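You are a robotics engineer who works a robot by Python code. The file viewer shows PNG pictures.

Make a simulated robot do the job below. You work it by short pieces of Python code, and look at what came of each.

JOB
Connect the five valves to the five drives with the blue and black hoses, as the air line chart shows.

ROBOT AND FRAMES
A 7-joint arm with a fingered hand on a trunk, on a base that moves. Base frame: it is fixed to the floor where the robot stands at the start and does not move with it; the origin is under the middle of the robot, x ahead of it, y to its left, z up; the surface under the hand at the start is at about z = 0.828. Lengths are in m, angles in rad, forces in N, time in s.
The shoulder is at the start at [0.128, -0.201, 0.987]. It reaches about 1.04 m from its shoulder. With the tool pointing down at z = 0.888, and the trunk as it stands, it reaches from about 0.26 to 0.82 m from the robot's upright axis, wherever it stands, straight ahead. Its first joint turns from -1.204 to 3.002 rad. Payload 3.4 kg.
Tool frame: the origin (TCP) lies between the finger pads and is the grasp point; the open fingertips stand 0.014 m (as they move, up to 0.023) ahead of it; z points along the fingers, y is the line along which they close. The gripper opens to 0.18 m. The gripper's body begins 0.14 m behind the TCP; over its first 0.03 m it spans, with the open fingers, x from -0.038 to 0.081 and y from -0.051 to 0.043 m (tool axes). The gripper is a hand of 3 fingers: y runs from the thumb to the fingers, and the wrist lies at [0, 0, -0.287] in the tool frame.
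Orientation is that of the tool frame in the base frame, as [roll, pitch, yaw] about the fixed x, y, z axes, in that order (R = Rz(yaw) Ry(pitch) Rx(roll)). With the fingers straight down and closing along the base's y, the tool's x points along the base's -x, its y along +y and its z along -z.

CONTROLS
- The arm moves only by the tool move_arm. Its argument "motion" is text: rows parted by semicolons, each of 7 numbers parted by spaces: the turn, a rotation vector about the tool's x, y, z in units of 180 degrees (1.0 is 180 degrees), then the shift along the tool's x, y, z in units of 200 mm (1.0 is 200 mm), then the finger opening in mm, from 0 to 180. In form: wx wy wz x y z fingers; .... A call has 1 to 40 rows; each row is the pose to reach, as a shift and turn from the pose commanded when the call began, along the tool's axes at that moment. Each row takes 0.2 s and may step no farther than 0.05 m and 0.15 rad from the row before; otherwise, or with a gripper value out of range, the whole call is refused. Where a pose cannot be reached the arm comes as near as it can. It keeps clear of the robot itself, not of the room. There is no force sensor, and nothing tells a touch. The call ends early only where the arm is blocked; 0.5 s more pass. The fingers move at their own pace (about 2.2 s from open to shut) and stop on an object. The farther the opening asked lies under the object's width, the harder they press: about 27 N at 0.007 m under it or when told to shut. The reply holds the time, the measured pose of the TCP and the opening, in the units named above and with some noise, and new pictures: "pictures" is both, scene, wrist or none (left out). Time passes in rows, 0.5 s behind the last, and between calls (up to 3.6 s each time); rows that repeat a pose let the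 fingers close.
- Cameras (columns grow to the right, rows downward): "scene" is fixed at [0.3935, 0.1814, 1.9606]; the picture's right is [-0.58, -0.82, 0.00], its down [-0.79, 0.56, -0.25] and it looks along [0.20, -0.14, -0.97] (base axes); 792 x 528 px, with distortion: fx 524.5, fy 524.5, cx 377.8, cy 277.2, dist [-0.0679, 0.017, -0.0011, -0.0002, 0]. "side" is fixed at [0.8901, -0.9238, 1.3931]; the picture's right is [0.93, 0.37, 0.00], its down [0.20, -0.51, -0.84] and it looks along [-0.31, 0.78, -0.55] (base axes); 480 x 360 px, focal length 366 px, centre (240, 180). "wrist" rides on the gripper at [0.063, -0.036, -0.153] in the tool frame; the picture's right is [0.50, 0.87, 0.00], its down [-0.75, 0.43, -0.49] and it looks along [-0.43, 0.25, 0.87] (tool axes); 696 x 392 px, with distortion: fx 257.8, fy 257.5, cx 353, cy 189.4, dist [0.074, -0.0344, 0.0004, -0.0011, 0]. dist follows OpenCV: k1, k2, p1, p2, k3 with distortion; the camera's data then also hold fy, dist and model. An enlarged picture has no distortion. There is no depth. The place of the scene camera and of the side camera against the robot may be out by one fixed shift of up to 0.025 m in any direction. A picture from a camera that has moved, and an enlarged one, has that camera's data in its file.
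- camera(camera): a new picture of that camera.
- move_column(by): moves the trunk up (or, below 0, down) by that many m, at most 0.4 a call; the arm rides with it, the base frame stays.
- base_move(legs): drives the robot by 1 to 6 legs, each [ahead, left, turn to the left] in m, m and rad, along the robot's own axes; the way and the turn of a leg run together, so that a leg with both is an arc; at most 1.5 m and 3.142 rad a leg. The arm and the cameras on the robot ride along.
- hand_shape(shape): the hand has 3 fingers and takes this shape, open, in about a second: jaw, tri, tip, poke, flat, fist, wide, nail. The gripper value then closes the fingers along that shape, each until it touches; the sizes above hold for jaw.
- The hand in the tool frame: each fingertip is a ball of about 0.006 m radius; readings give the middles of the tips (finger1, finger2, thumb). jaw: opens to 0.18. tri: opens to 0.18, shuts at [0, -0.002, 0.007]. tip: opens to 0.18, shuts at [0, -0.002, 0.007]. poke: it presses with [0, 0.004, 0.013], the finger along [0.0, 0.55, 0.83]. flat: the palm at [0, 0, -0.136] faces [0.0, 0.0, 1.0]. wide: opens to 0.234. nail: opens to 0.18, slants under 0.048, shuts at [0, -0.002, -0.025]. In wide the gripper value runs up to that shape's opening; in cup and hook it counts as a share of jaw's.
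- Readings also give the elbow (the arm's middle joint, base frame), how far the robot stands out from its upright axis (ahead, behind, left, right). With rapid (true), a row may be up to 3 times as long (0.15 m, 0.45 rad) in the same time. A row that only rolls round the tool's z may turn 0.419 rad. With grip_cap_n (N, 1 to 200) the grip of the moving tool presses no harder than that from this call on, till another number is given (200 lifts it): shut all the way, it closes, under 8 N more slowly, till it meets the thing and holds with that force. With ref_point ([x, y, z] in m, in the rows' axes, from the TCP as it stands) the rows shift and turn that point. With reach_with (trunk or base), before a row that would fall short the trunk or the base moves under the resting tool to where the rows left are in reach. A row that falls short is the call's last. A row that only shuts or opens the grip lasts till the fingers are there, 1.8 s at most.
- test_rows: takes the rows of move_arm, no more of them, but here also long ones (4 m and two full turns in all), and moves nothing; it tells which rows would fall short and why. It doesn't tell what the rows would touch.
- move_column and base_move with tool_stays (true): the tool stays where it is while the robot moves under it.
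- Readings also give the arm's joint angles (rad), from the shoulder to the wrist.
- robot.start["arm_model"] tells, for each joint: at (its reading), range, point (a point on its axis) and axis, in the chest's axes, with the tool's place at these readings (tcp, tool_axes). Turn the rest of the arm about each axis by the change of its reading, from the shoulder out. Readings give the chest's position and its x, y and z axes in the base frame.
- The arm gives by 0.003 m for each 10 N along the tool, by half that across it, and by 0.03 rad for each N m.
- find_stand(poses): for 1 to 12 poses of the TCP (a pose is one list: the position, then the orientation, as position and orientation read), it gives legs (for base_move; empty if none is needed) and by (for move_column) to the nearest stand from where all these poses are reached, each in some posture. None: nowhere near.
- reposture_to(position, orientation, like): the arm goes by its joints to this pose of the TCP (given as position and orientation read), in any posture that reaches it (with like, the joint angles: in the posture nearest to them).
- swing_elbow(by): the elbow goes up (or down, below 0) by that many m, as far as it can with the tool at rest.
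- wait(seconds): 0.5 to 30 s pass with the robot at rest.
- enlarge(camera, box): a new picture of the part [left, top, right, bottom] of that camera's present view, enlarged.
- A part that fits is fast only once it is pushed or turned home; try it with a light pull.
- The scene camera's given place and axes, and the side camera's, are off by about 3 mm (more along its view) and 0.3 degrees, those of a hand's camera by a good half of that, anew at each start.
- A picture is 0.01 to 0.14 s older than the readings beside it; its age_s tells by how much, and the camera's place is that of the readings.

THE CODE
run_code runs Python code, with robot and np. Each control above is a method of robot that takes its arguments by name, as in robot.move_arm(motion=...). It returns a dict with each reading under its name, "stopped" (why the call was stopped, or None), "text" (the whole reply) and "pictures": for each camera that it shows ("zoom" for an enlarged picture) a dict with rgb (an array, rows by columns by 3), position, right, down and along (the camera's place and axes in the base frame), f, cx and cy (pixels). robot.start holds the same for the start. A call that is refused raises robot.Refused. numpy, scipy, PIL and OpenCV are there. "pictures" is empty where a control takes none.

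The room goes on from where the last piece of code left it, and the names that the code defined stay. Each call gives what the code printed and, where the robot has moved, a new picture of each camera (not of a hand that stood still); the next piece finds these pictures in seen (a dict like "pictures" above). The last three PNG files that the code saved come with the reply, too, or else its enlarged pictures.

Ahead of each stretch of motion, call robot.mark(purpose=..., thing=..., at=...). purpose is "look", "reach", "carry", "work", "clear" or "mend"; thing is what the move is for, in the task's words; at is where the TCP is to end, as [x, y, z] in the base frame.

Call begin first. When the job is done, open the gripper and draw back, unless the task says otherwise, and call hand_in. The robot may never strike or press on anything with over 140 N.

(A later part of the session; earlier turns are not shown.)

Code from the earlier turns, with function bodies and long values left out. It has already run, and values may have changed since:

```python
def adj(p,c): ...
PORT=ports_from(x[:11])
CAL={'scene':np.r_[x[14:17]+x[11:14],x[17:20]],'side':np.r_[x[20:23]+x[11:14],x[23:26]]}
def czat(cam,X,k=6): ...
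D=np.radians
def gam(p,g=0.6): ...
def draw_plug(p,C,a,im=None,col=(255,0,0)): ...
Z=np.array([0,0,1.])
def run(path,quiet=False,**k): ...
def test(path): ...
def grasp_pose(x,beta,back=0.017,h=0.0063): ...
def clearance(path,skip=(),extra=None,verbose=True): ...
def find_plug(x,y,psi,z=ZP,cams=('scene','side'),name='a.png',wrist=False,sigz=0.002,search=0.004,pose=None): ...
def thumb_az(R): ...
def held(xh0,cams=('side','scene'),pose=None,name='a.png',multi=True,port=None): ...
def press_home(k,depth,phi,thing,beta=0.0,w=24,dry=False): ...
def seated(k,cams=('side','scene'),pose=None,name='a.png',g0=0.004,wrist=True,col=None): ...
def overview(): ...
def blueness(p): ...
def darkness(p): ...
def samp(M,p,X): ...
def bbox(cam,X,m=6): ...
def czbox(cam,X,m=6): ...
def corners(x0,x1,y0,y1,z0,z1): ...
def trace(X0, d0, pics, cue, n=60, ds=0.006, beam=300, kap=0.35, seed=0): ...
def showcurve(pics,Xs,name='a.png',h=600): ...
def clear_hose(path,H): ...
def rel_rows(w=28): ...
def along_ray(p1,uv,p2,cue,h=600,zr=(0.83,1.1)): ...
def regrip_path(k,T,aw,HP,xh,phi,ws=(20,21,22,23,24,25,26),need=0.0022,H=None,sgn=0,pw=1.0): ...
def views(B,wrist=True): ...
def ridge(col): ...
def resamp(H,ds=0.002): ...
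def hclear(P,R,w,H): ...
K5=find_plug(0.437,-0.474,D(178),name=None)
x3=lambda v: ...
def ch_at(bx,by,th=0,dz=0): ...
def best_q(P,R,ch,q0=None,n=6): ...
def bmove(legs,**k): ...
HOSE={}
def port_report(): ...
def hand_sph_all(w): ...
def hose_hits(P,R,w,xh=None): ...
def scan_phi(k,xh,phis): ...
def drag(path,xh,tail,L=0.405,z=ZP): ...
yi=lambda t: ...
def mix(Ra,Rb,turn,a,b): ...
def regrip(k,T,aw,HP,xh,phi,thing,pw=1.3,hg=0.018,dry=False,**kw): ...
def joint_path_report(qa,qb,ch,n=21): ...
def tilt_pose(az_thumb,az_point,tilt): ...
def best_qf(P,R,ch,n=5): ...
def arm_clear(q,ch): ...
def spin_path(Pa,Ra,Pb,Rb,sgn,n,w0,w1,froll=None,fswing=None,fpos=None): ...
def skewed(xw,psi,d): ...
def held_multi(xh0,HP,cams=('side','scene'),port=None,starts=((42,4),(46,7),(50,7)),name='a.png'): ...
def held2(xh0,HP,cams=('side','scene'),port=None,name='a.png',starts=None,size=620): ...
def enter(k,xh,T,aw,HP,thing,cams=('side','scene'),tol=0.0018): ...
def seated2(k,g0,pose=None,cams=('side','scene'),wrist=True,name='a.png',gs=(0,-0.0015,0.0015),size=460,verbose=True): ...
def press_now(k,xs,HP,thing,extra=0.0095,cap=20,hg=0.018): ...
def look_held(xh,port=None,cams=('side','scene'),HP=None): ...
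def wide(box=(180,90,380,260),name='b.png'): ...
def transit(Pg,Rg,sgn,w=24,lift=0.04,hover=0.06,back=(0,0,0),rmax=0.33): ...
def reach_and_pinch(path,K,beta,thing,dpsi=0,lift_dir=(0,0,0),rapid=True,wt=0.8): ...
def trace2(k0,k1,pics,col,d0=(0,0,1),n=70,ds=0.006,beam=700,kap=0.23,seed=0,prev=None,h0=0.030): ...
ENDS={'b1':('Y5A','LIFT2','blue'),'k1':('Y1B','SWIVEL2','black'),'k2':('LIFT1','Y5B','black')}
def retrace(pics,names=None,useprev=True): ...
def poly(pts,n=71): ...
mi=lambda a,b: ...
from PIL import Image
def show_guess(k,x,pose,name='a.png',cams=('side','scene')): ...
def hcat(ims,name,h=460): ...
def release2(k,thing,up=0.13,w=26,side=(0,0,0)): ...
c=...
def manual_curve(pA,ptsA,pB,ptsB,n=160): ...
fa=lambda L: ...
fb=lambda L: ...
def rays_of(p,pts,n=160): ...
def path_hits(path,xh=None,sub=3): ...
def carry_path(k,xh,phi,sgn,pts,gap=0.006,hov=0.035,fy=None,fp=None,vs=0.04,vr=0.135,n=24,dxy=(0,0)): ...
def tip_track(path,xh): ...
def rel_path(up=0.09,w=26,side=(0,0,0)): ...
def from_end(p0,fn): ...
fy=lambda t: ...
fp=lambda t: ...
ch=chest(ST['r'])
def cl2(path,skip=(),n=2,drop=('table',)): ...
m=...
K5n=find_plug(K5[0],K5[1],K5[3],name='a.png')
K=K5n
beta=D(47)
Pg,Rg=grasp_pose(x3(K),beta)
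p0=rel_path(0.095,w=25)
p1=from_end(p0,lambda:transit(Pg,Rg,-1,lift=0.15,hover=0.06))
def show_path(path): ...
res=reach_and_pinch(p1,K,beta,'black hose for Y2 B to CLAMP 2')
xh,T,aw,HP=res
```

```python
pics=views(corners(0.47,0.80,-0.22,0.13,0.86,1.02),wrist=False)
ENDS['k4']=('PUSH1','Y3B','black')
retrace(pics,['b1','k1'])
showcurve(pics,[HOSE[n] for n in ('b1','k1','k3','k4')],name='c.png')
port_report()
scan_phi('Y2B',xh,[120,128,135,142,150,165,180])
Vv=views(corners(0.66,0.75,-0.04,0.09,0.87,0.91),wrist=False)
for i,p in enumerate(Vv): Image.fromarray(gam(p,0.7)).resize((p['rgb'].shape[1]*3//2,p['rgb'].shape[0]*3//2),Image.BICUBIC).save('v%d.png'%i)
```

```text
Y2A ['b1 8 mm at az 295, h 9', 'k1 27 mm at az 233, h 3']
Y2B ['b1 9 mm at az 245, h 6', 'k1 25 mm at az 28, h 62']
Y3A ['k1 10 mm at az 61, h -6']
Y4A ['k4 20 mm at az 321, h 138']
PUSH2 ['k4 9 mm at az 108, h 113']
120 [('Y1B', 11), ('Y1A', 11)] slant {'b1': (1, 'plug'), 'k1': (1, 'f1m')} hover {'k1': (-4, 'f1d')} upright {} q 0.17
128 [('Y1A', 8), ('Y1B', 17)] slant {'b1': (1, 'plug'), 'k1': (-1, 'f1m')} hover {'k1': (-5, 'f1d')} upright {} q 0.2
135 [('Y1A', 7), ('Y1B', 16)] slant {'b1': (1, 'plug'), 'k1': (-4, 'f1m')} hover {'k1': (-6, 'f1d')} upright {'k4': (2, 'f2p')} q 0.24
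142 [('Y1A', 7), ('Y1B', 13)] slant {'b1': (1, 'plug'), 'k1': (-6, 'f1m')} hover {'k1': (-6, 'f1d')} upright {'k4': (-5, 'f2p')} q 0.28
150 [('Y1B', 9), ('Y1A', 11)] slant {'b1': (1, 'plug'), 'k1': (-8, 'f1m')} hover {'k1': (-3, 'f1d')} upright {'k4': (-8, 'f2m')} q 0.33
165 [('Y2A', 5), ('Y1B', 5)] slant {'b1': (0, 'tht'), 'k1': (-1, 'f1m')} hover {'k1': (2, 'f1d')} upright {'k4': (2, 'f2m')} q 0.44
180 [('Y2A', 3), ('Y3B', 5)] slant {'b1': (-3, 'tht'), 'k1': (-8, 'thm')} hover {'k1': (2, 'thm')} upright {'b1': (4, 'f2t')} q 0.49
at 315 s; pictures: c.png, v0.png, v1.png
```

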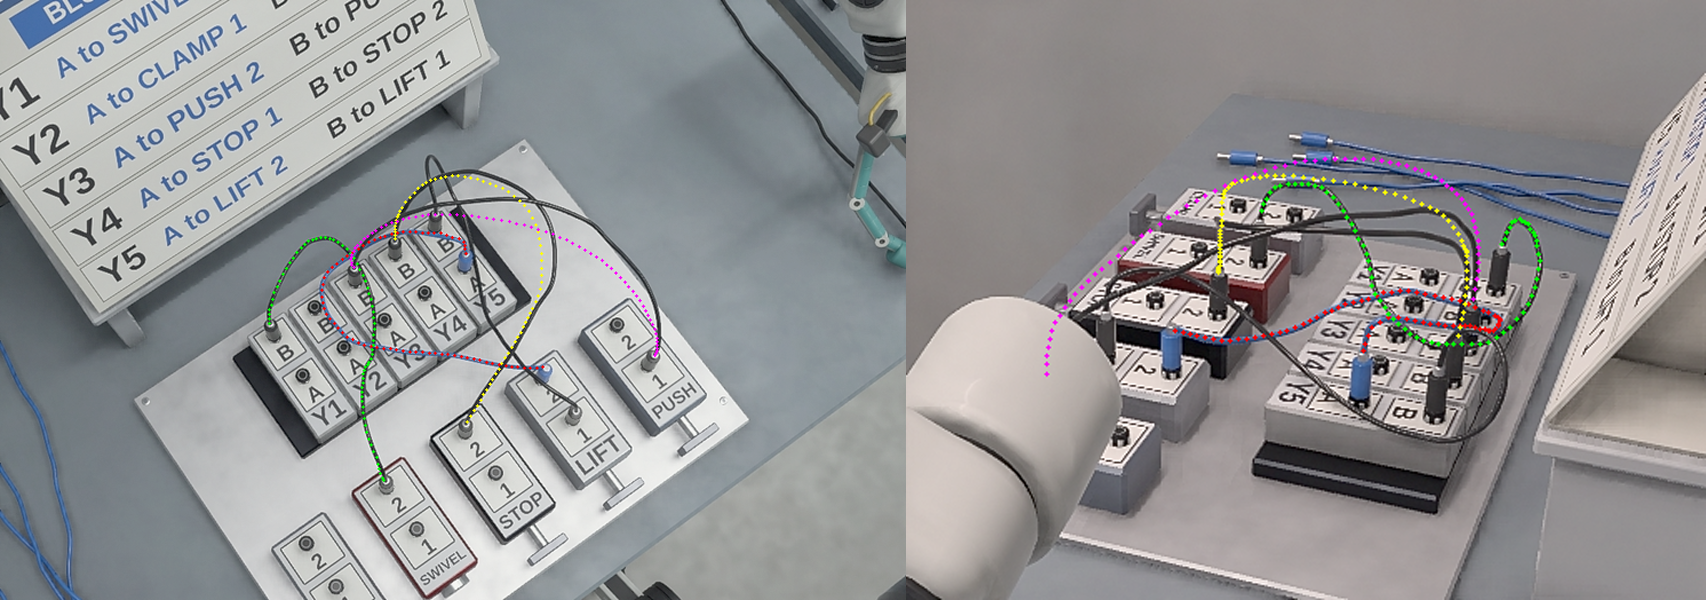

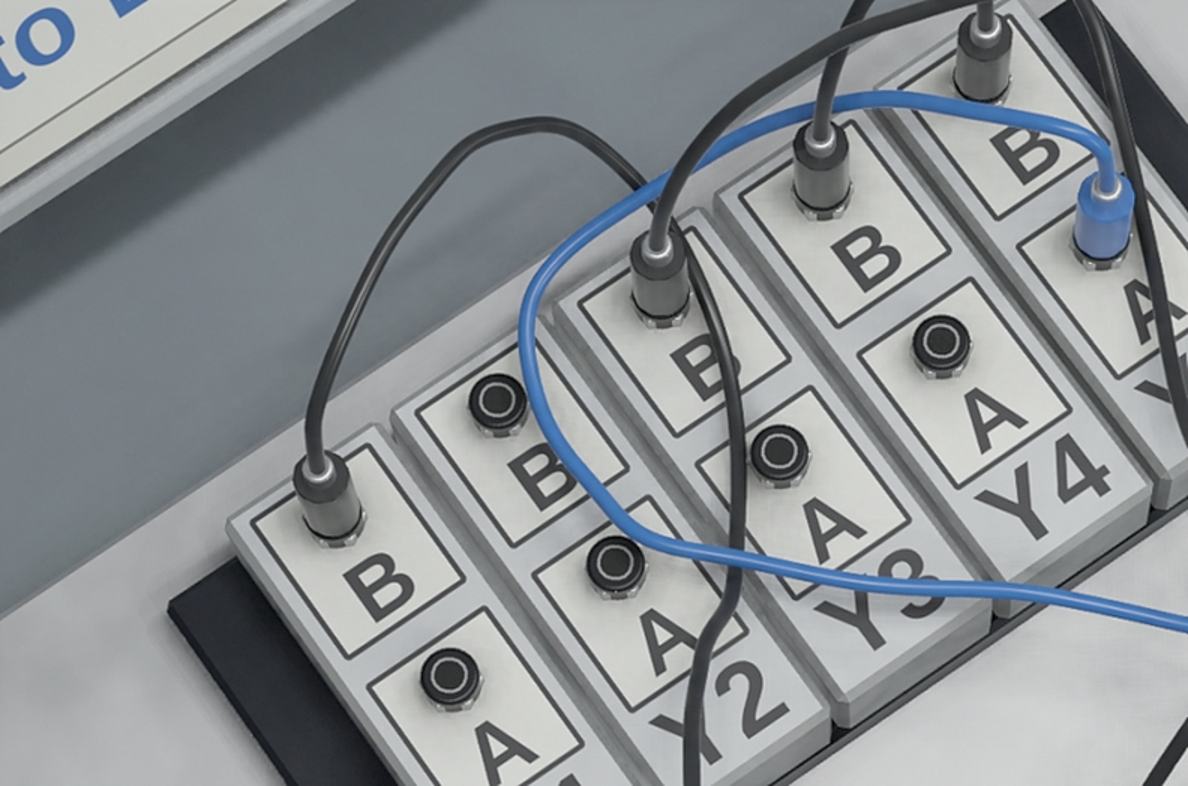

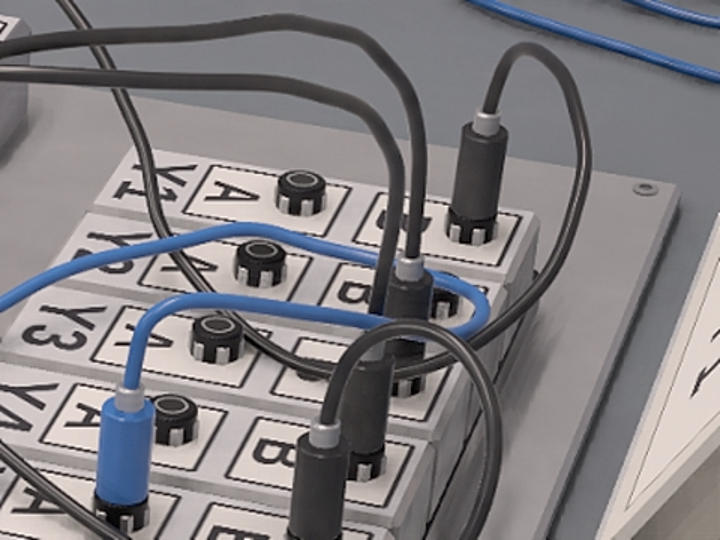

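```python
HOSE['k4']=manual_curve(pics[0],fa([(655,352),(659,320),(650,285),(625,250),(590,222),(550,205),(500,199),(450,204),(410,214),(378,230),(360,252),(355,268)]),pics[1],fb([(1047,375),(1050,345),(1070,322),(1100,302),(1150,278),(1200,255),(1260,230),(1330,218),(1400,211),(1440,213),(1467,232),(1475,265),(1475,300)]))
HOSE['k3']=manual_curve(pics[0],fa([(466,422),(500,375),(535,320),(553,285),(556,245),(545,210),(515,185),(470,172),(435,176),(408,196),(397,225),(395,240)]),pics[1],fb([(1219,272),(1221,248),(1230,232),(1270,226),(1330,229),(1400,232),(1440,238),(1462,258),(1466,290),(1461,325),(1458,340)]))
for n in ('k3','k4','k1'): print(n,HOSE[n][::7])
k='Y2B'; thing='black hose plug into Y2 B'
fy=lambda t:np.interp(t,[0,0.08,0.6,1],[0,0,1,1])
fp=lambda t:np.interp(t,[0,0.25,0.9,1],[0,0,1,1])
path,Pi,Ri=carry_path(k,xh,D(124),-1,[(0.44,-0.46,0.97),(0.46,-0.42,1.11),(0.56,-0.32,1.135),(0.69,-0.19,1.10),(0.745,-0.08,1.07),(0.728,0.03,1.02)],hov=0.05,fy=fy,fp=fp,n=36,vs=0.045)
show_path(path); path_hits(path,xh); clearance(path,skip=(k,)); test(path)
for n in (8,12,16,20,len(path)): print(n,drag(path[:n],xh,(0.875,-0.508)))
```

```text
mean miss mm 0.4414312908549539 len 0.41358575275246484
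mean miss mm 0.859615960562664 len 0.4199925233198113
k3 [[ 0.5477 -0.0072  0.8993]
 [ 0.5594 -0.0431  0.9177]
 [ 0.5719 -0.0786  0.9363]
 [ 0.5848 -0.113   0.9565]
 [ 0.6    -0.1295  0.9907]
 [ 0.6348 -0.145   1.0065]
 [ 0.6751 -0.1367  1.0076]
 [ 0.7083 -0.1127  1.    ]
 [ 0.7283 -0.087   0.9753]
 [ 0.7251 -0.057   0.9477]
 [ 0.7235 -0.0504  0.9063]]
k4 [[ 0.4997 -0.1795  0.9037]
 [ 0.5151 -0.186   0.9391]
 [ 0.5453 -0.1919  0.9663]
 [ 0.5799 -0.1853  0.9877]
 [ 0.6135 -0.1689  1.005 ]
 [ 0.6458 -0.1442  1.0109]
 [ 0.6732 -0.1136  1.0077]
 [ 0.6951 -0.0797  0.9986]
 [ 0.7122 -0.0464  0.9817]
 [ 0.7215 -0.0215  0.9504]
 [ 0.7222 -0.0051  0.9127]]
k1 [[ 0.7211  0.0895  0.9084]
 [ 0.7366  0.0674  0.9377]
 [ 0.7535  0.0295  0.9387]
 [ 0.7568 -0.0007  0.9114]
 [ 0.7309 -0.012   0.8829]
 [ 0.692  -0.0019  0.8719]
 [ 0.6581  0.0205  0.8802]
 [ 0.6366  0.0441  0.9062]
 [ 0.609   0.0646  0.9301]
 [ 0.5721  0.0803  0.9326]
 [ 0.5452  0.0874  0.9049]]
turn -52 steps [[0.0221 0.0006 0.0004]
 [0.0388 0.012  0.0082]
 [0.0449 0.0546 0.0372]
 [0.0427 0.0736 0.0502]
 [0.0425 0.073  0.0497]
 [0.0409 0.0848 0.0591]
 [0.0298 0.1104 0.092 ]
 [0.0323 0.1264 0.1093]
 [0.0423 0.1308 0.1111]
 [0.0421 0.123  0.1023]
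 [0.0428 0.1334 0.1092]
 [0.0399 0.1281 0.1035]
 [0.0403 0.1273 0.1033]
 [0.0436 0.1265 0.1126]
 [0.0425 0.1127 0.1115]
 [0.0427 0.1096 0.1096]
 [0.0445 0.1145 0.1145]
 [0.0418 0.1117 0.1117]
 [0.0423 0.1067 0.1067]
 [0.0443 0.0922 0.0922]
 [0.0407 0.038  0.038 ]
 [0.0431 0.0048 0.0048]
 [0.0375 0.0001 0.0001]
 [0.02   0.     0.    ]]
0 [ 0.439 -0.471  0.883] az 175 tilt 43 9.0
1 [ 0.439 -0.467  0.922] az 175 tilt 43 9.0
2 [ 0.44  -0.46   0.966] az 172 tilt 43 9.0
3 [ 0.442 -0.453  1.008] az 167 tilt 43 9.0
4 [ 0.447 -0.444  1.049] az 163 tilt 43 9.0
5 [ 0.454 -0.431  1.088] az 158 tilt 42 9.0
6 [ 0.465 -0.415  1.11 ] az 154 tilt 37 9.0
7 [ 0.485 -0.393  1.122] az 150 tilt 31 9.0
8 [ 0.514 -0.363  1.13 ] az 145 tilt 25 9.0
9 [ 0.545 -0.335  1.133] az 141 tilt 20 9.0
10 [ 0.576 -0.305  1.133] az 136 tilt 13 9.0
11 [ 0.605 -0.278  1.128] az 132 tilt 7 9.0
12 [ 0.634 -0.252  1.12 ] az 128 tilt 2 9.0
13 [ 0.664 -0.221  1.11 ] az 124 tilt 5 9.0
14 [ 0.69  -0.189  1.1  ] az 124 tilt 11 9.0
15 [ 0.713 -0.155  1.091] az 123 tilt 18 9.0
16 [ 0.733 -0.117  1.081] az 123 tilt 24 9.0
17 [ 0.742 -0.077  1.069] az 123 tilt 31 9.0
18 [ 0.741 -0.037  1.055] az 123 tilt 37 9.0
19 [0.734 0.002 1.037] az 123 tilt 42 9.0
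20 [0.726 0.031 1.01 ] az 123 tilt 44 9.0
21 [0.718 0.046 0.97 ] az 123 tilt 44 9.0
22 [0.715 0.05  0.933] az 123 tilt 44 9.0
23 [0.715 0.05  0.913] az 123 tilt 44 9
hose hits: [(np.float64(23.0), {'k1': (0, 'f1d')}), (np.float64(23.3), {'k1': (-4, 'f1d')}), (np.float64(23.7), {'k1': (-7, 'f1d')}), (np.float64(24.0), {'k1': (-3, 'f1d')})]
clear mm: [('Y1B', np.float64(13.9), 23), ('valves', np.float64(24.6), 23), ('Y1A', np.float64(26.7), 23), ('Y3B', np.float64(29.0), 23), ('Y2A', np.float64(34.5), 23)]
24 rows: would fall short: row 5, 6, 7 (row 5: joint 3, 6 at its end (1 is at the shoulder); short by 0.018 m and 0.035 rad; another posture of the arm reaches the last pose; with reach_with the robot looks for a place from which the rows are in reach)

8 (array([ 0.767 , -0.4928]), np.float64(-19.14254268493869))
12 (array([ 0.767 , -0.4928]), np.float64(-19.14254268493869))
16 (array([ 0.7614, -0.4634]), np.float64(-82.51005210320626))
20 (array([ 0.7558, -0.3428]), np.float64(-87.44543268530924))
24 (array([ 0.755 , -0.3301]), np.float64(-86.29487301923453))
at 315 s; pictures: scene, wrist, side
```

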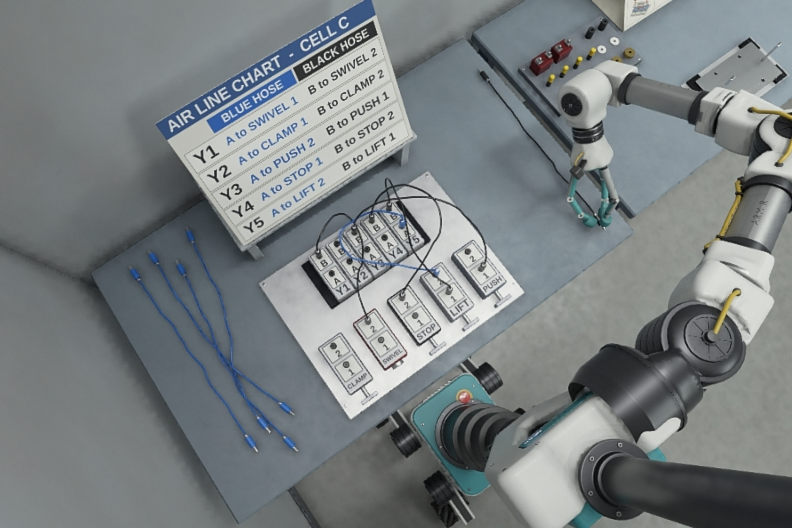

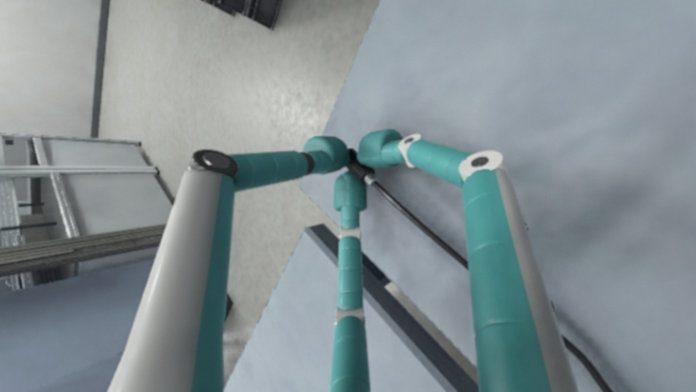

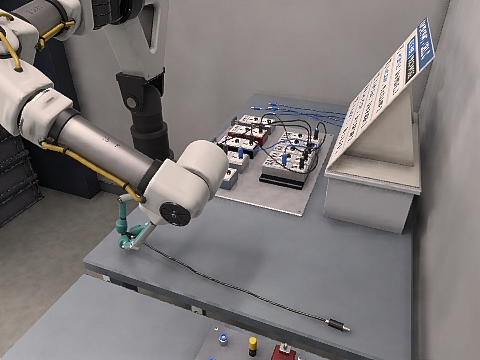

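```python
fy=lambda t:np.interp(t,[0,0.04,0.55,1],[0,0,1,1])
fp=lambda t:np.interp(t,[0,0.06,0.3,0.6,0.9,1],[0,0,0.3,0.55,1,1])
path,Pi,Ri=carry_path(k,xh,D(124),-1,[(0.438,-0.45,0.97),(0.445,-0.385,1.09),(0.55,-0.29,1.12),(0.68,-0.18,1.095),(0.745,-0.08,1.06),(0.724,0.03,1.015)],hov=0.05,fy=fy,fp=fp,n=36,vs=0.045)
show_path(path); path_hits(path,xh); clearance(path,skip=(k,)); test(path)
for n in (8,12,16,20,len(path)): print(n,drag(path[:n],xh,(0.875,-0.508)))
```

```text
turn -52 steps [[0.0221 0.0109 0.0077]
 [0.0387 0.0574 0.0443]
 [0.0423 0.1111 0.0913]
 [0.0424 0.1204 0.099 ]
 [0.0423 0.1168 0.0935]
 [0.0395 0.1226 0.0952]
 [0.0368 0.1306 0.0948]
 [0.0393 0.1109 0.0712]
 [0.0424 0.0975 0.0584]
 [0.0426 0.0987 0.0579]
 [0.0426 0.1039 0.0609]
 [0.0427 0.0921 0.0622]
 [0.0449 0.0811 0.0772]
 [0.0427 0.0993 0.0993]
 [0.0427 0.1087 0.1087]
 [0.0422 0.1086 0.1086]
 [0.0413 0.1135 0.1135]
 [0.0419 0.1096 0.1096]
 [0.0422 0.09   0.09  ]
 [0.0427 0.0423 0.0423]
 [0.0405 0.0049 0.0049]
 [0.0373 0.0001 0.0001]
 [0.0198 0.     0.    ]]
0 [ 0.438 -0.47   0.883] az 175 tilt 43 9.0
1 [ 0.438 -0.463  0.921] az 172 tilt 41 9.0
2 [ 0.438 -0.452  0.962] az 167 tilt 37 9.0
3 [ 0.439 -0.438  1.002] az 163 tilt 32 9.0
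4 [ 0.44 -0.42  1.04] az 158 tilt 27 9.0
5 [ 0.444 -0.399  1.073] az 153 tilt 22 9.0
6 [ 0.455 -0.372  1.096] az 148 tilt 16 9.0
7 [ 0.481 -0.345  1.108] az 143 tilt 12 9.0
8 [ 0.513 -0.319  1.116] az 138 tilt 9 9.0
9 [ 0.547 -0.292  1.119] az 134 tilt 6 9.0
10 [ 0.58  -0.266  1.117] az 129 tilt 2 9.0
11 [ 0.613 -0.24   1.112] az 125 tilt 1 9.0
12 [ 0.647 -0.211  1.104] az 124 tilt 6 9.0
13 [ 0.677 -0.182  1.096] az 123 tilt 11 9.0
14 [ 0.705 -0.151  1.086] az 123 tilt 18 9.0
15 [ 0.729 -0.118  1.074] az 123 tilt 24 9.0
16 [ 0.741 -0.081  1.061] az 123 tilt 30 9.0
17 [ 0.74  -0.041  1.048] az 123 tilt 37 9.0
18 [ 0.732 -0.003  1.032] az 123 tilt 42 9.0
19 [0.723 0.03  1.006] az 123 tilt 44 9.0
20 [0.717 0.046 0.97 ] az 123 tilt 44 9.0
21 [0.715 0.05  0.933] az 123 tilt 44 9.0
22 [0.715 0.05  0.913] az 123 tilt 44 9
hose hits: [(np.float64(22.0), {'k1': (0, 'f1d')}), (np.float64(22.3), {'k1': (-4, 'f1d')}), (np.float64(22.7), {'k1': (-7, 'f1d')}), (np.float64(23.0), {'k1': (-3, 'f1d')})]
clear mm: [('Y1B', np.float64(13.9), 22), ('valves', np.float64(24.6), 22), ('Y1A', np.float64(26.7), 22), ('Y3B', np.float64(29.0), 22), ('Y2A', np.float64(34.5), 22)]
23 rows: every row is in reach

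8 (array([ 0.7551, -0.4854]), np.float64(-26.76747466050495))
12 (array([ 0.7551, -0.4854]), np.float64(-26.76747466050495))
16 (array([ 0.7497, -0.4415]), np.float64(-87.68419678140897))
20 (array([ 0.7478, -0.3337]), np.float64(-87.06232811275225))
23 (array([ 0.7478, -0.3337]), np.float64(-87.06232811275225))
at 315 s; pictures: scene, wrist, side
```

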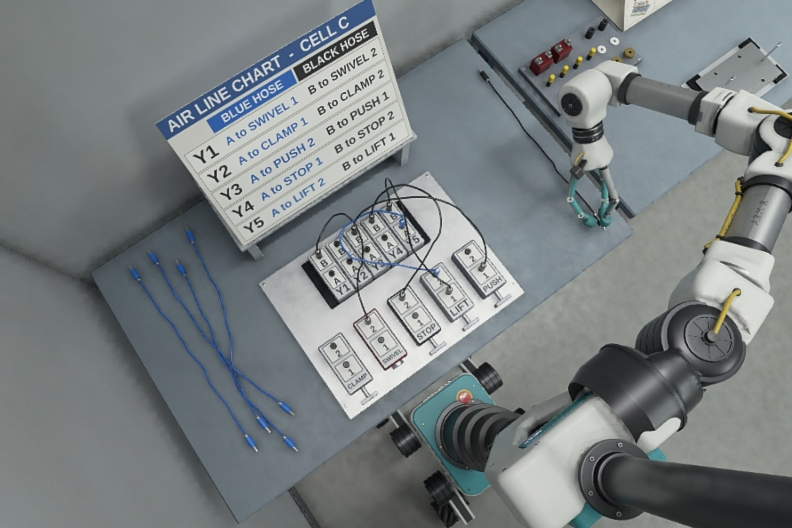

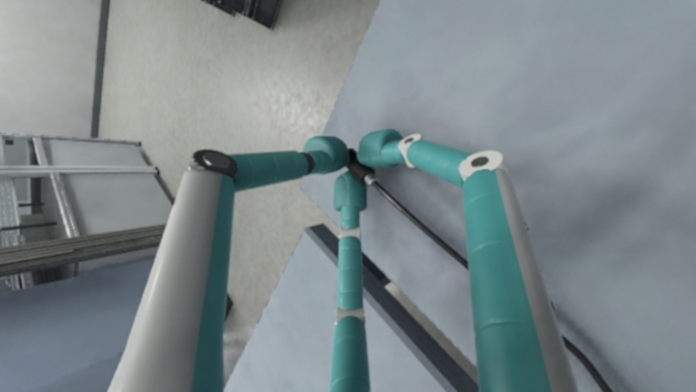

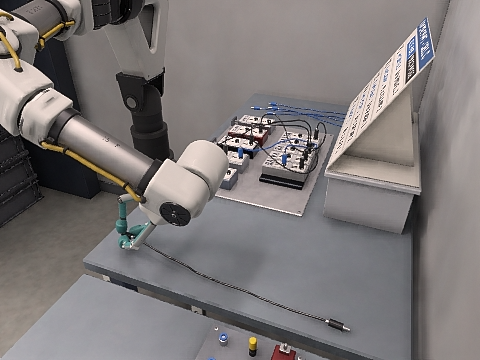

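```python
robot.mark(purpose='carry',thing=thing,at=list(map(float,Pi)))
run(path)
xh,T,aw,HP=look_held(xh,k); print(T-PORT[k],aw)
wide()
```

```text
t 320.3 pos [0.7141, 0.0503, 0.9104] ori [2.366, 0.015, 0.578] w 0.0111 stopped None
 tips [[0.011, 0.0054, 0.0069], [-0.0097, 0.0031, 0.0067], [-0.0006, -0.0082, 0.0057]] 
 q [1.702, -0.22, -2.073, 1.258, -1.784, 1.717, -0.679] elbow [0.5791, -0.0867, 1.2947] chest [0.19, -0.0016, 1.2699]
 err mm [-1.1  0.1 -2.4] cam [-0.2  1.9 -2.9] rad [-0.001   0.0026 -0.0034]
rings [('Y3A', [0.4, 0.9])] 
 corr [-0.3 -0.2  0.4] [-0.0002  0.0001 -0.    ] res 0.1
in hand M [1.4 6.  7.3] beta 46.8 side 3.2 back 15.0 shift [-0.6 -0.4  1.4] ['side'] [(39, 26), (65, 39)] 
 tip [0.7205 0.045  0.881 ] axis [ 0.011   0.0562 -0.9984]
59 [1.2 6.8 7.4] beta 46.9 side 3.1 back 15.8 [-0.3 -0.3  0.9] [(39, 24), (67, 46)] [0.7206 0.0446 0.8809] [ 0.01   0.057 -0.998]
57 [1.1 6.8 7.4] beta 47.3 side 3.4 back 15.8 [-0.4 -0.3  0.9] [(39, 24), (65, 44)] [0.7206 0.0448 0.8809] [ 0.01   0.065 -0.998]
48 [1.3 7.3 7.6] beta 43.7 side 1.3 back 16.5 [-0.6 -0.2  0. ] [(42, 21), (72, 42)] [0.7209 0.0426 0.8806] [ 0.014 -0.006 -1.   ]
[-0.0006  0.0012  0.0025] [ 0.0097  0.0567 -0.9983]
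at 320 s; pictures: scene, wrist, side, a.png, b.png
```

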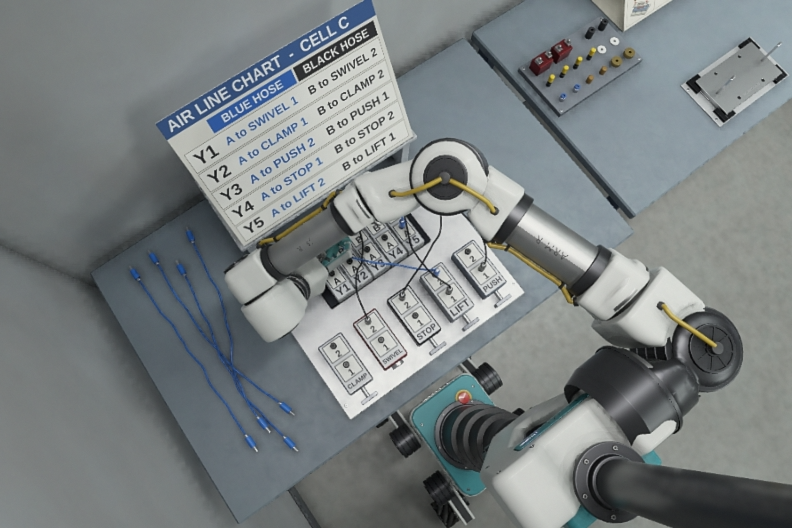

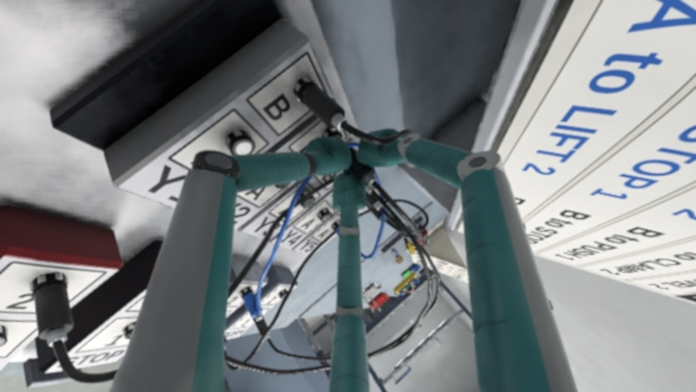

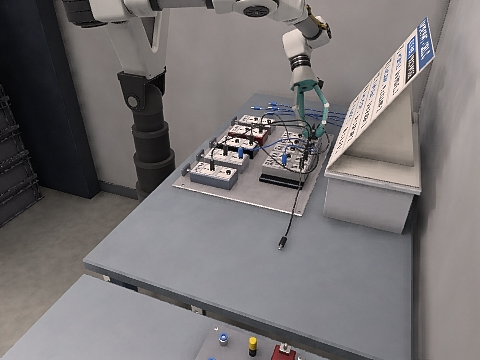

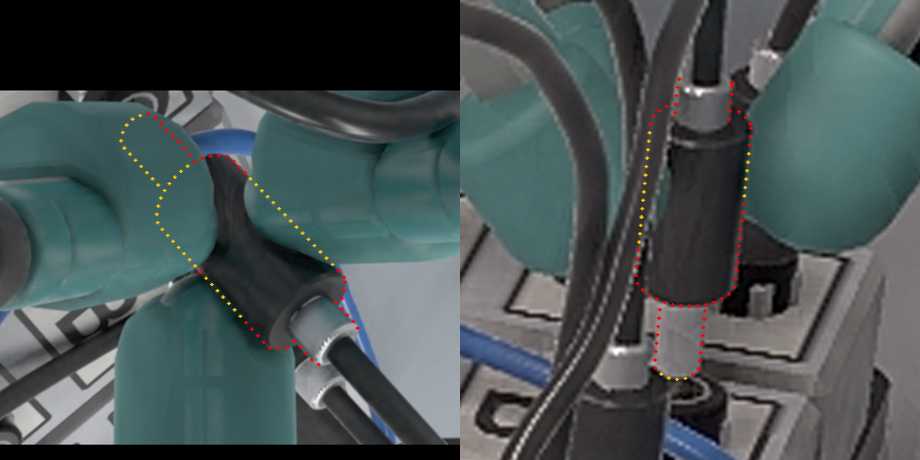

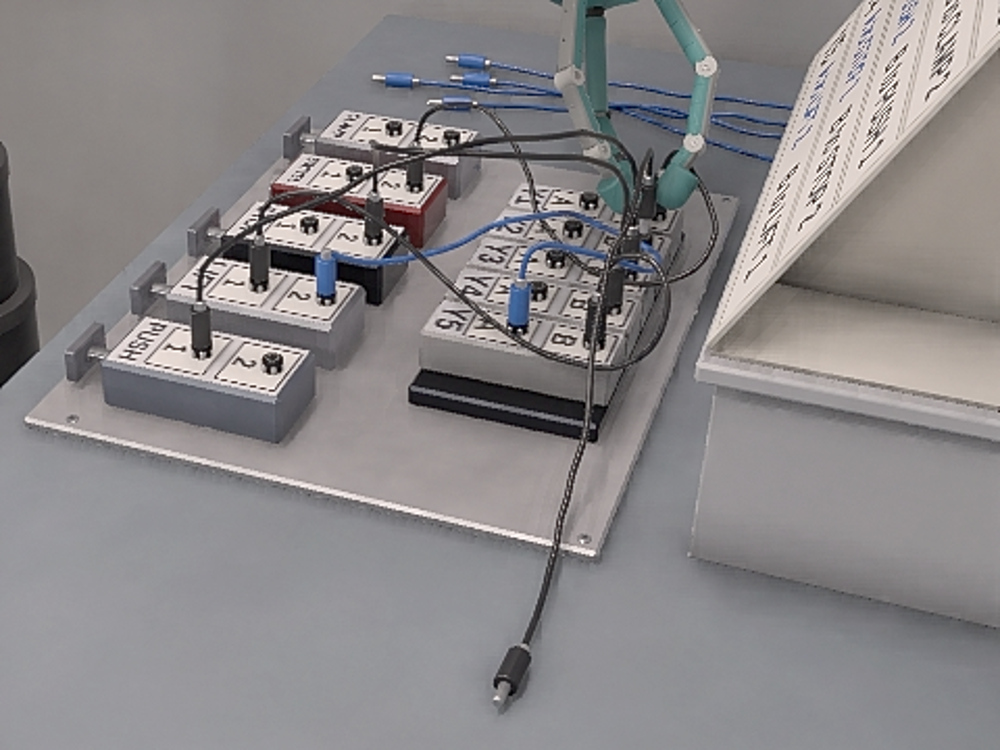

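```python
p=czat('scene',np.array(PORT[k])+Z*0.012)
p=p if isinstance(p,dict) else None
print(type(p))
pa=adj(p,CAL['scene']) if p is not None else None
C_=T-aw*0.013
im=draw_plug(pa,C_,aw,im=np.ascontiguousarray(gam(pa,0.7)))
Image.fromarray(im).resize((1188,786)).save('a.png')
```

```text
<class 'dict'>
at 320 s; pictures: a.png
```

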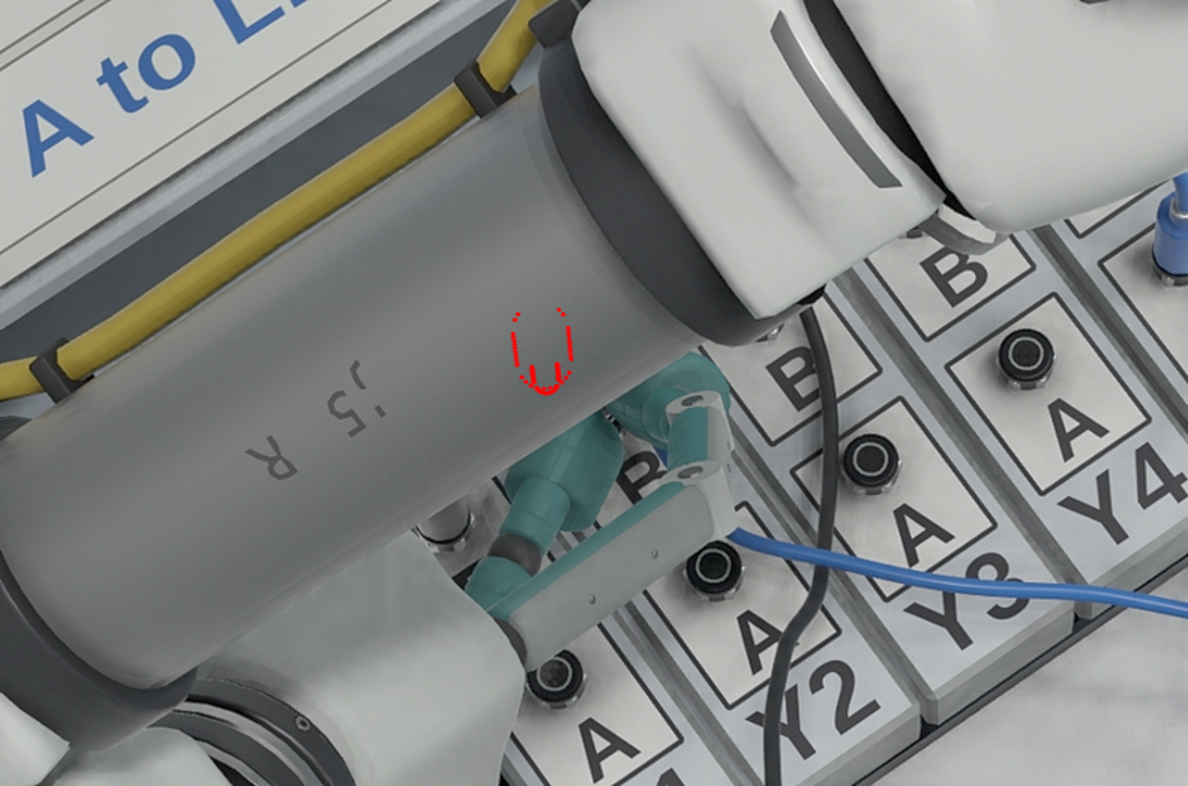

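```python
ok,xh,T,aw,HP=enter(k,xh,T,aw,HP,thing,cams=('side',))
print(ok,T-PORT[k],aw)
```

```text
t 321.3 pos [0.7158, 0.0525, 0.9085] ori [2.319, 0.054, 0.577] w 0.0116 stopped None
 tips [[0.0105, 0.0039, 0.0071], [-0.0097, 0.0031, 0.0067], [0.0003, -0.0076, 0.0048]] 
 q [1.684, -0.264, -2.098, 1.196, -1.782, 1.751, -0.721] elbow [0.5708, -0.0717, 1.2873] chest [0.19, -0.0016, 1.2698]
 err mm [-0.3  1.6 -3. ] cam [ 0.3  1.8 -3.8] rad [-0.005  -0.0003 -0.0028]
rings [('Y3A', [0.9, 1.9])] 
 corr [-0.6 -0.3  0.8] [-0.0003  0.0003 -0.0001] res 0.2
73 [1.  7.2 7.6] beta 47.8 side 3.4 back 16.2 [-0.3 -0.2  0.6] [(29, 26), (69, 53)] [0.7217 0.044  0.8798] [-0.001  0.012 -1.   ]
72 [0.9 7.3 7.7] beta 47.9 side 3.6 back 16.3 [-0.3 -0.2  0.5] [(29, 25), (69, 53)] [0.7218 0.044  0.8798] [-0.     0.015 -1.   ]
71 [0.9 7.3 7.7] beta 48.2 side 3.7 back 16.3 [-0.2 -0.2  0.5] [(29, 25), (69, 52)] [0.7217 0.0442 0.8798] [-0.002  0.021 -1.   ]
at mouth [0.5256 0.5939 1.4045]
t 322.7 pos [0.7136, 0.0529, 0.8993] ori [2.317, 0.053, 0.575] w 0.0115 stopped None
 tips [[0.0098, 0.0062, 0.0075], [-0.0098, 0.0032, 0.0073], [0.0005, -0.0057, 0.0045]] 
 q [1.667, -0.274, -2.107, 1.183, -1.791, 1.745, -0.714] elbow [0.57, -0.0679, 1.2793] chest [0.1895, -0.0017, 1.2699]
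 err mm [-1.3  1.6 -0.8] cam [-1.5  2.7 -0.4] rad [-0.0061 -0.0022 -0.0047]
rings [] 
 corr [0. 0. 0.] [0. 0. 0.] res None
in hand M [0.9 6.6 7.6] beta 45.4 side 6.3 back 13.7 shift [-0.3 -0.3  1.2] ['side'] [(30, 26), (46, 32)] 
 tip [0.7212 0.0449 0.8724] axis [ 0.0648  0.0034 -0.9979]
50 [0.5 7.4 7.7] beta 46.1 side 6.8 back 14.6 [-0.1 -0.2  0.6] [(30, 22), (47, 34)] [0.7213 0.0449 0.8723] [ 0.066  0.02  -0.998]
47 [0.3 7.8 8. ] beta 48.9 side 7.4 back 14.9 [-0.  -0.2  0.5] [(29, 20), (47, 34)] [0.721  0.0457 0.8723] [ 0.048  0.065 -0.997]
40 [0.3 7.9 8.1] beta 49.4 side 7.4 back 15.0 [ 0.1 -0.1  0.3] [(29, 18), (45, 30)] [0.7209 0.0458 0.8723] [ 0.043  0.072 -0.996]
after push [ 0.1053  1.4146 -6.0863] off [-1.6467  1.8761 -0.1028]
True [ 0.0001  0.0014 -0.0061] [ 0.0658  0.0199 -0.9976]
at 323 s; pictures: scene, wrist, side, a.png, b.png
```

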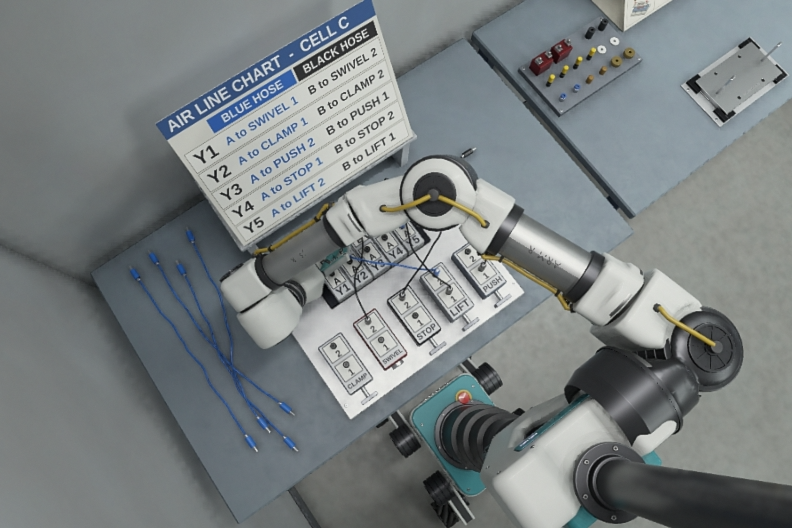

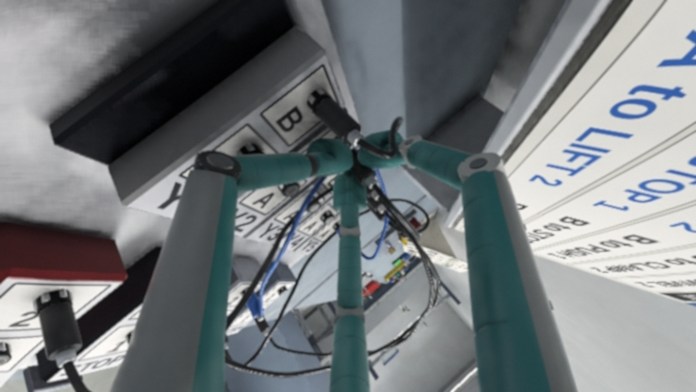

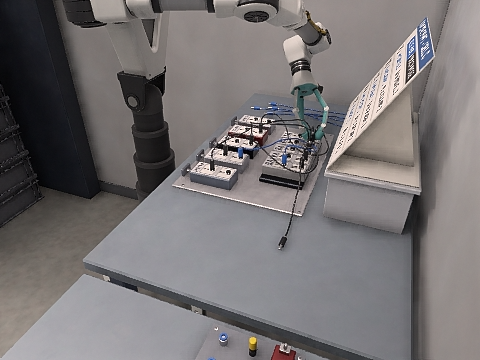

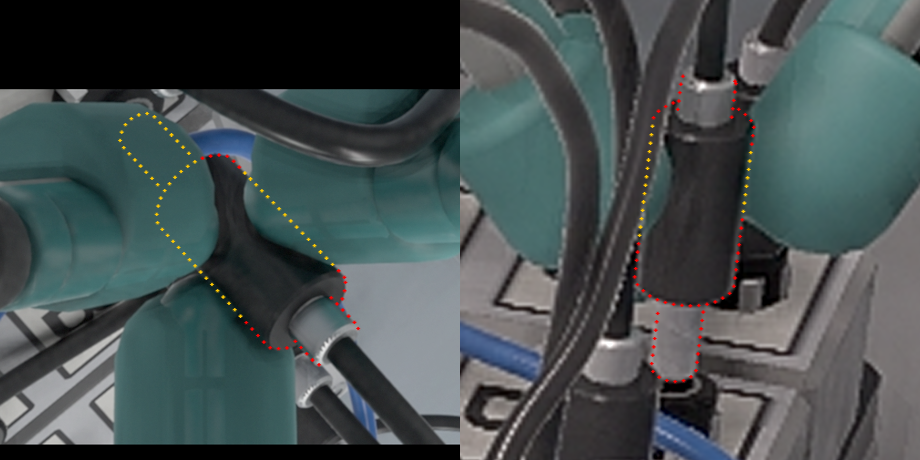

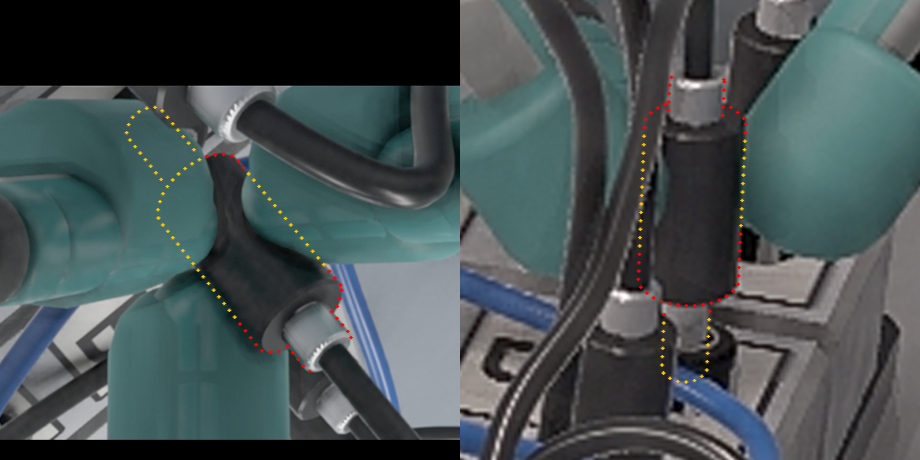

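```python
HP2,xs=regrip(k,T,aw,HP,xh,D(121),thing,cams=('side','scene'))
print(HP2,xs)
```

```text
w 23 plug clear [1.5 1.7 2.  2.6 3.4 4.4 5.1]
clear mm: [('valves', np.float64(6.6), 0), ('Y1A', np.float64(9.2), 0), ('Y1B', np.float64(12.4), 4), ('Y3B', np.float64(12.6), 6), ('stand', np.float64(15.0), 6)]
7 rows: every row is in reach

[{}, {}, {}, {}]
t 324.6 pos [0.7216, 0.042, 0.9094] ori [-3.138, -0.002, 0.548] w 0.0228 stopped None
 tips [[0.0142, 0.0098, 0.007], [-0.0163, 0.0081, 0.007], [0.0002, -0.0182, 0.0063]] 
 q [1.607, 0.295, -1.782, 1.382, -1.522, 1.367, -1.026] elbow [0.5834, -0.2787, 1.2703] chest [0.1898, -0.0045, 1.2708]
 err mm [ 0.4 -1.4 -0.7] cam [-1.5 -1.1  0.7] rad [0.0041 0.0002 0.007 ]
rings [('Y1A', [0.3, 0.3]), ('CLAMP2', [-0.1, 0.1]), ('SWIVEL1', [0.0, -0.0]), ('PUSH2', [0.7, 0.4])] 
 corr [-0.2 -0.2  0.2] [-0.0008 -0.0007 -0.0012] res 0.4
off target [-0.5571 -1.3335 -0.0011]
Y2B gap mm 6.4 tilt [0.06  0.001] off [-0.1  0.2] ['side', 'scene'] [(58, 39), (46, 40), (57, 47)] others [(116, np.float64(6.4)), (112, np.float64(6.4)), (112, np.float64(6.4)), (75, np.float64(6.5))]
(array([0.7207, 0.0421, 0.9101]), array([[ 0.8542,  0.52  ,  0.0006],
       [ 0.52  , -0.8542,  0.0033],
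       [ 0.0022, -0.0025, -1.    ]])) [ 0.0064  0.0598  0.0011 -0.0001  0.0002]
at 325 s; pictures: scene, wrist, side, a.png
```

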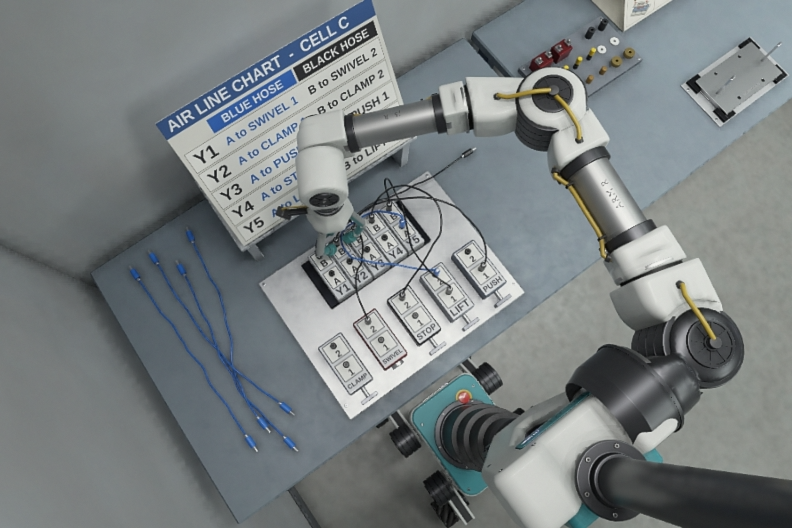

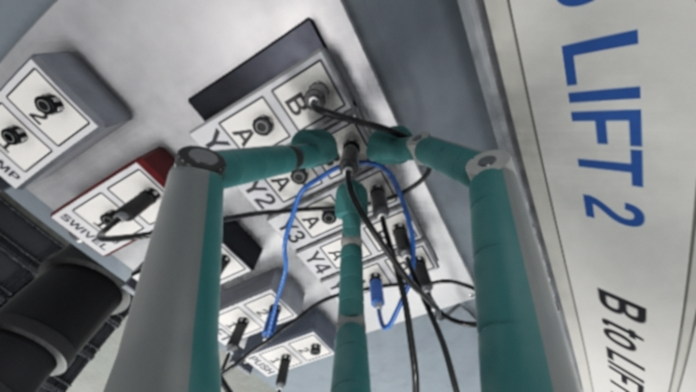

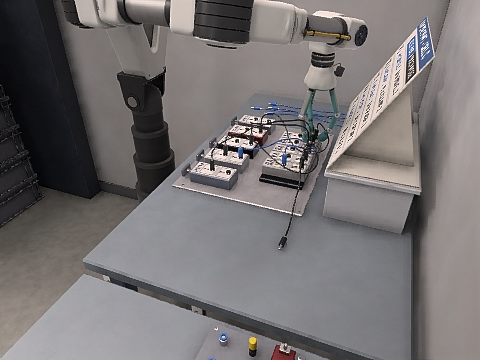

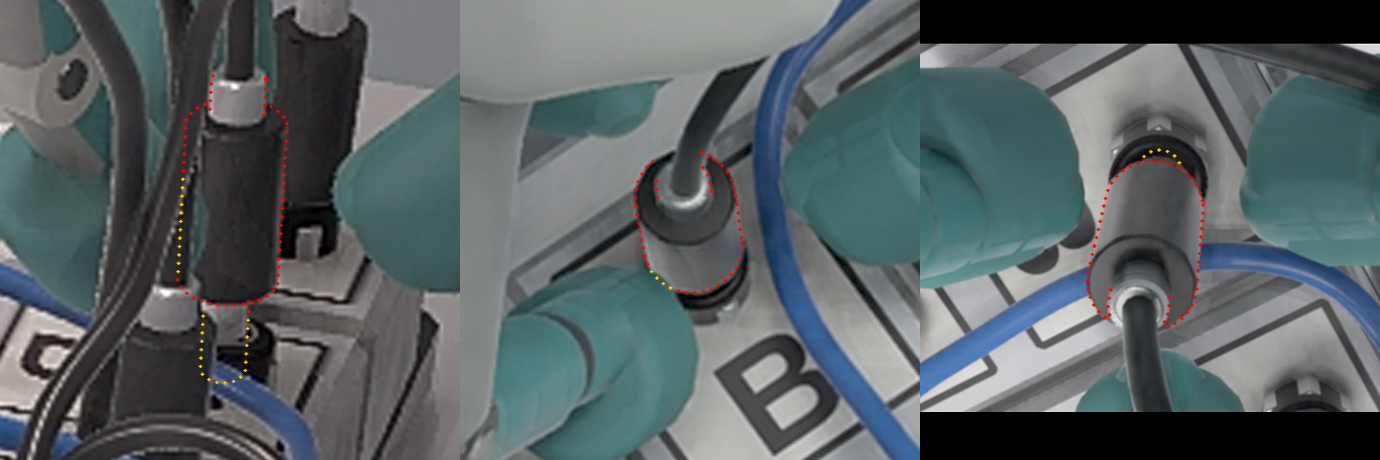

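```python
HP=press_now(k,xs,HP2,thing)
xs,im=seated2(k,0.001,pose=HP,cams=('side','scene'))
K5t=find_plug(0.742,-0.34,D(272),name='b.png',search=0.012); print(K5t)
```

```text
t 326.7 pos [0.7202, 0.0453, 0.9012] ori [-3.136, -0.001, 0.545] w 0.0109 stopped None
 tips [[0.0069, 0.0036, 0.006], [-0.0085, 0.0065, 0.0065], [-0.0007, -0.0068, 0.0049]] 
 q [1.592, 0.283, -1.785, 1.363, -1.529, 1.358, -1.031] elbow [0.5831, -0.2751, 1.2634] chest [0.1883, -0.003, 1.2704]
 err mm [-0.5  1.   6.9] cam [0.9 1.5 7.5] rad [ 0.0053  0.002  -0.0018]
rings [('Y1A', [-0.8, 0.9]), ('Y3A', [-0.8, 0.9]), ('CLAMP2', [-1.3, 1.0]), ('SWIVEL1', [-1.6, 0.7]), ('PUSH2', [-1.3, 0.2])] 
 corr [ 0.7 -0.9 -0. ] [ 0.     -0.0023 -0.0001] res 0.3
arm gave mm [0.6994 0.8372 7.0802] went down 8.803781832443791
Y2B gap mm -0.2 tilt [-0.012  0.02 ] off [-0.1  0.1] ['side', 'scene'] [(21, 17), (17, 16), (24, 19)] others [(49, np.float64(-0.2)), (49, np.float64(-0.2)), (49, np.float64(-0.2)), (47, np.float64(-0.1))]
plug [ 0.7447 -0.342   0.8259] psi 270.8 pitch 7.6 [(98, 35), (76, 50)]
[ 0.7447 -0.342   0.8259  4.7267  0.1318]
at 327 s; pictures: scene, wrist, side, a.png, b.png
```

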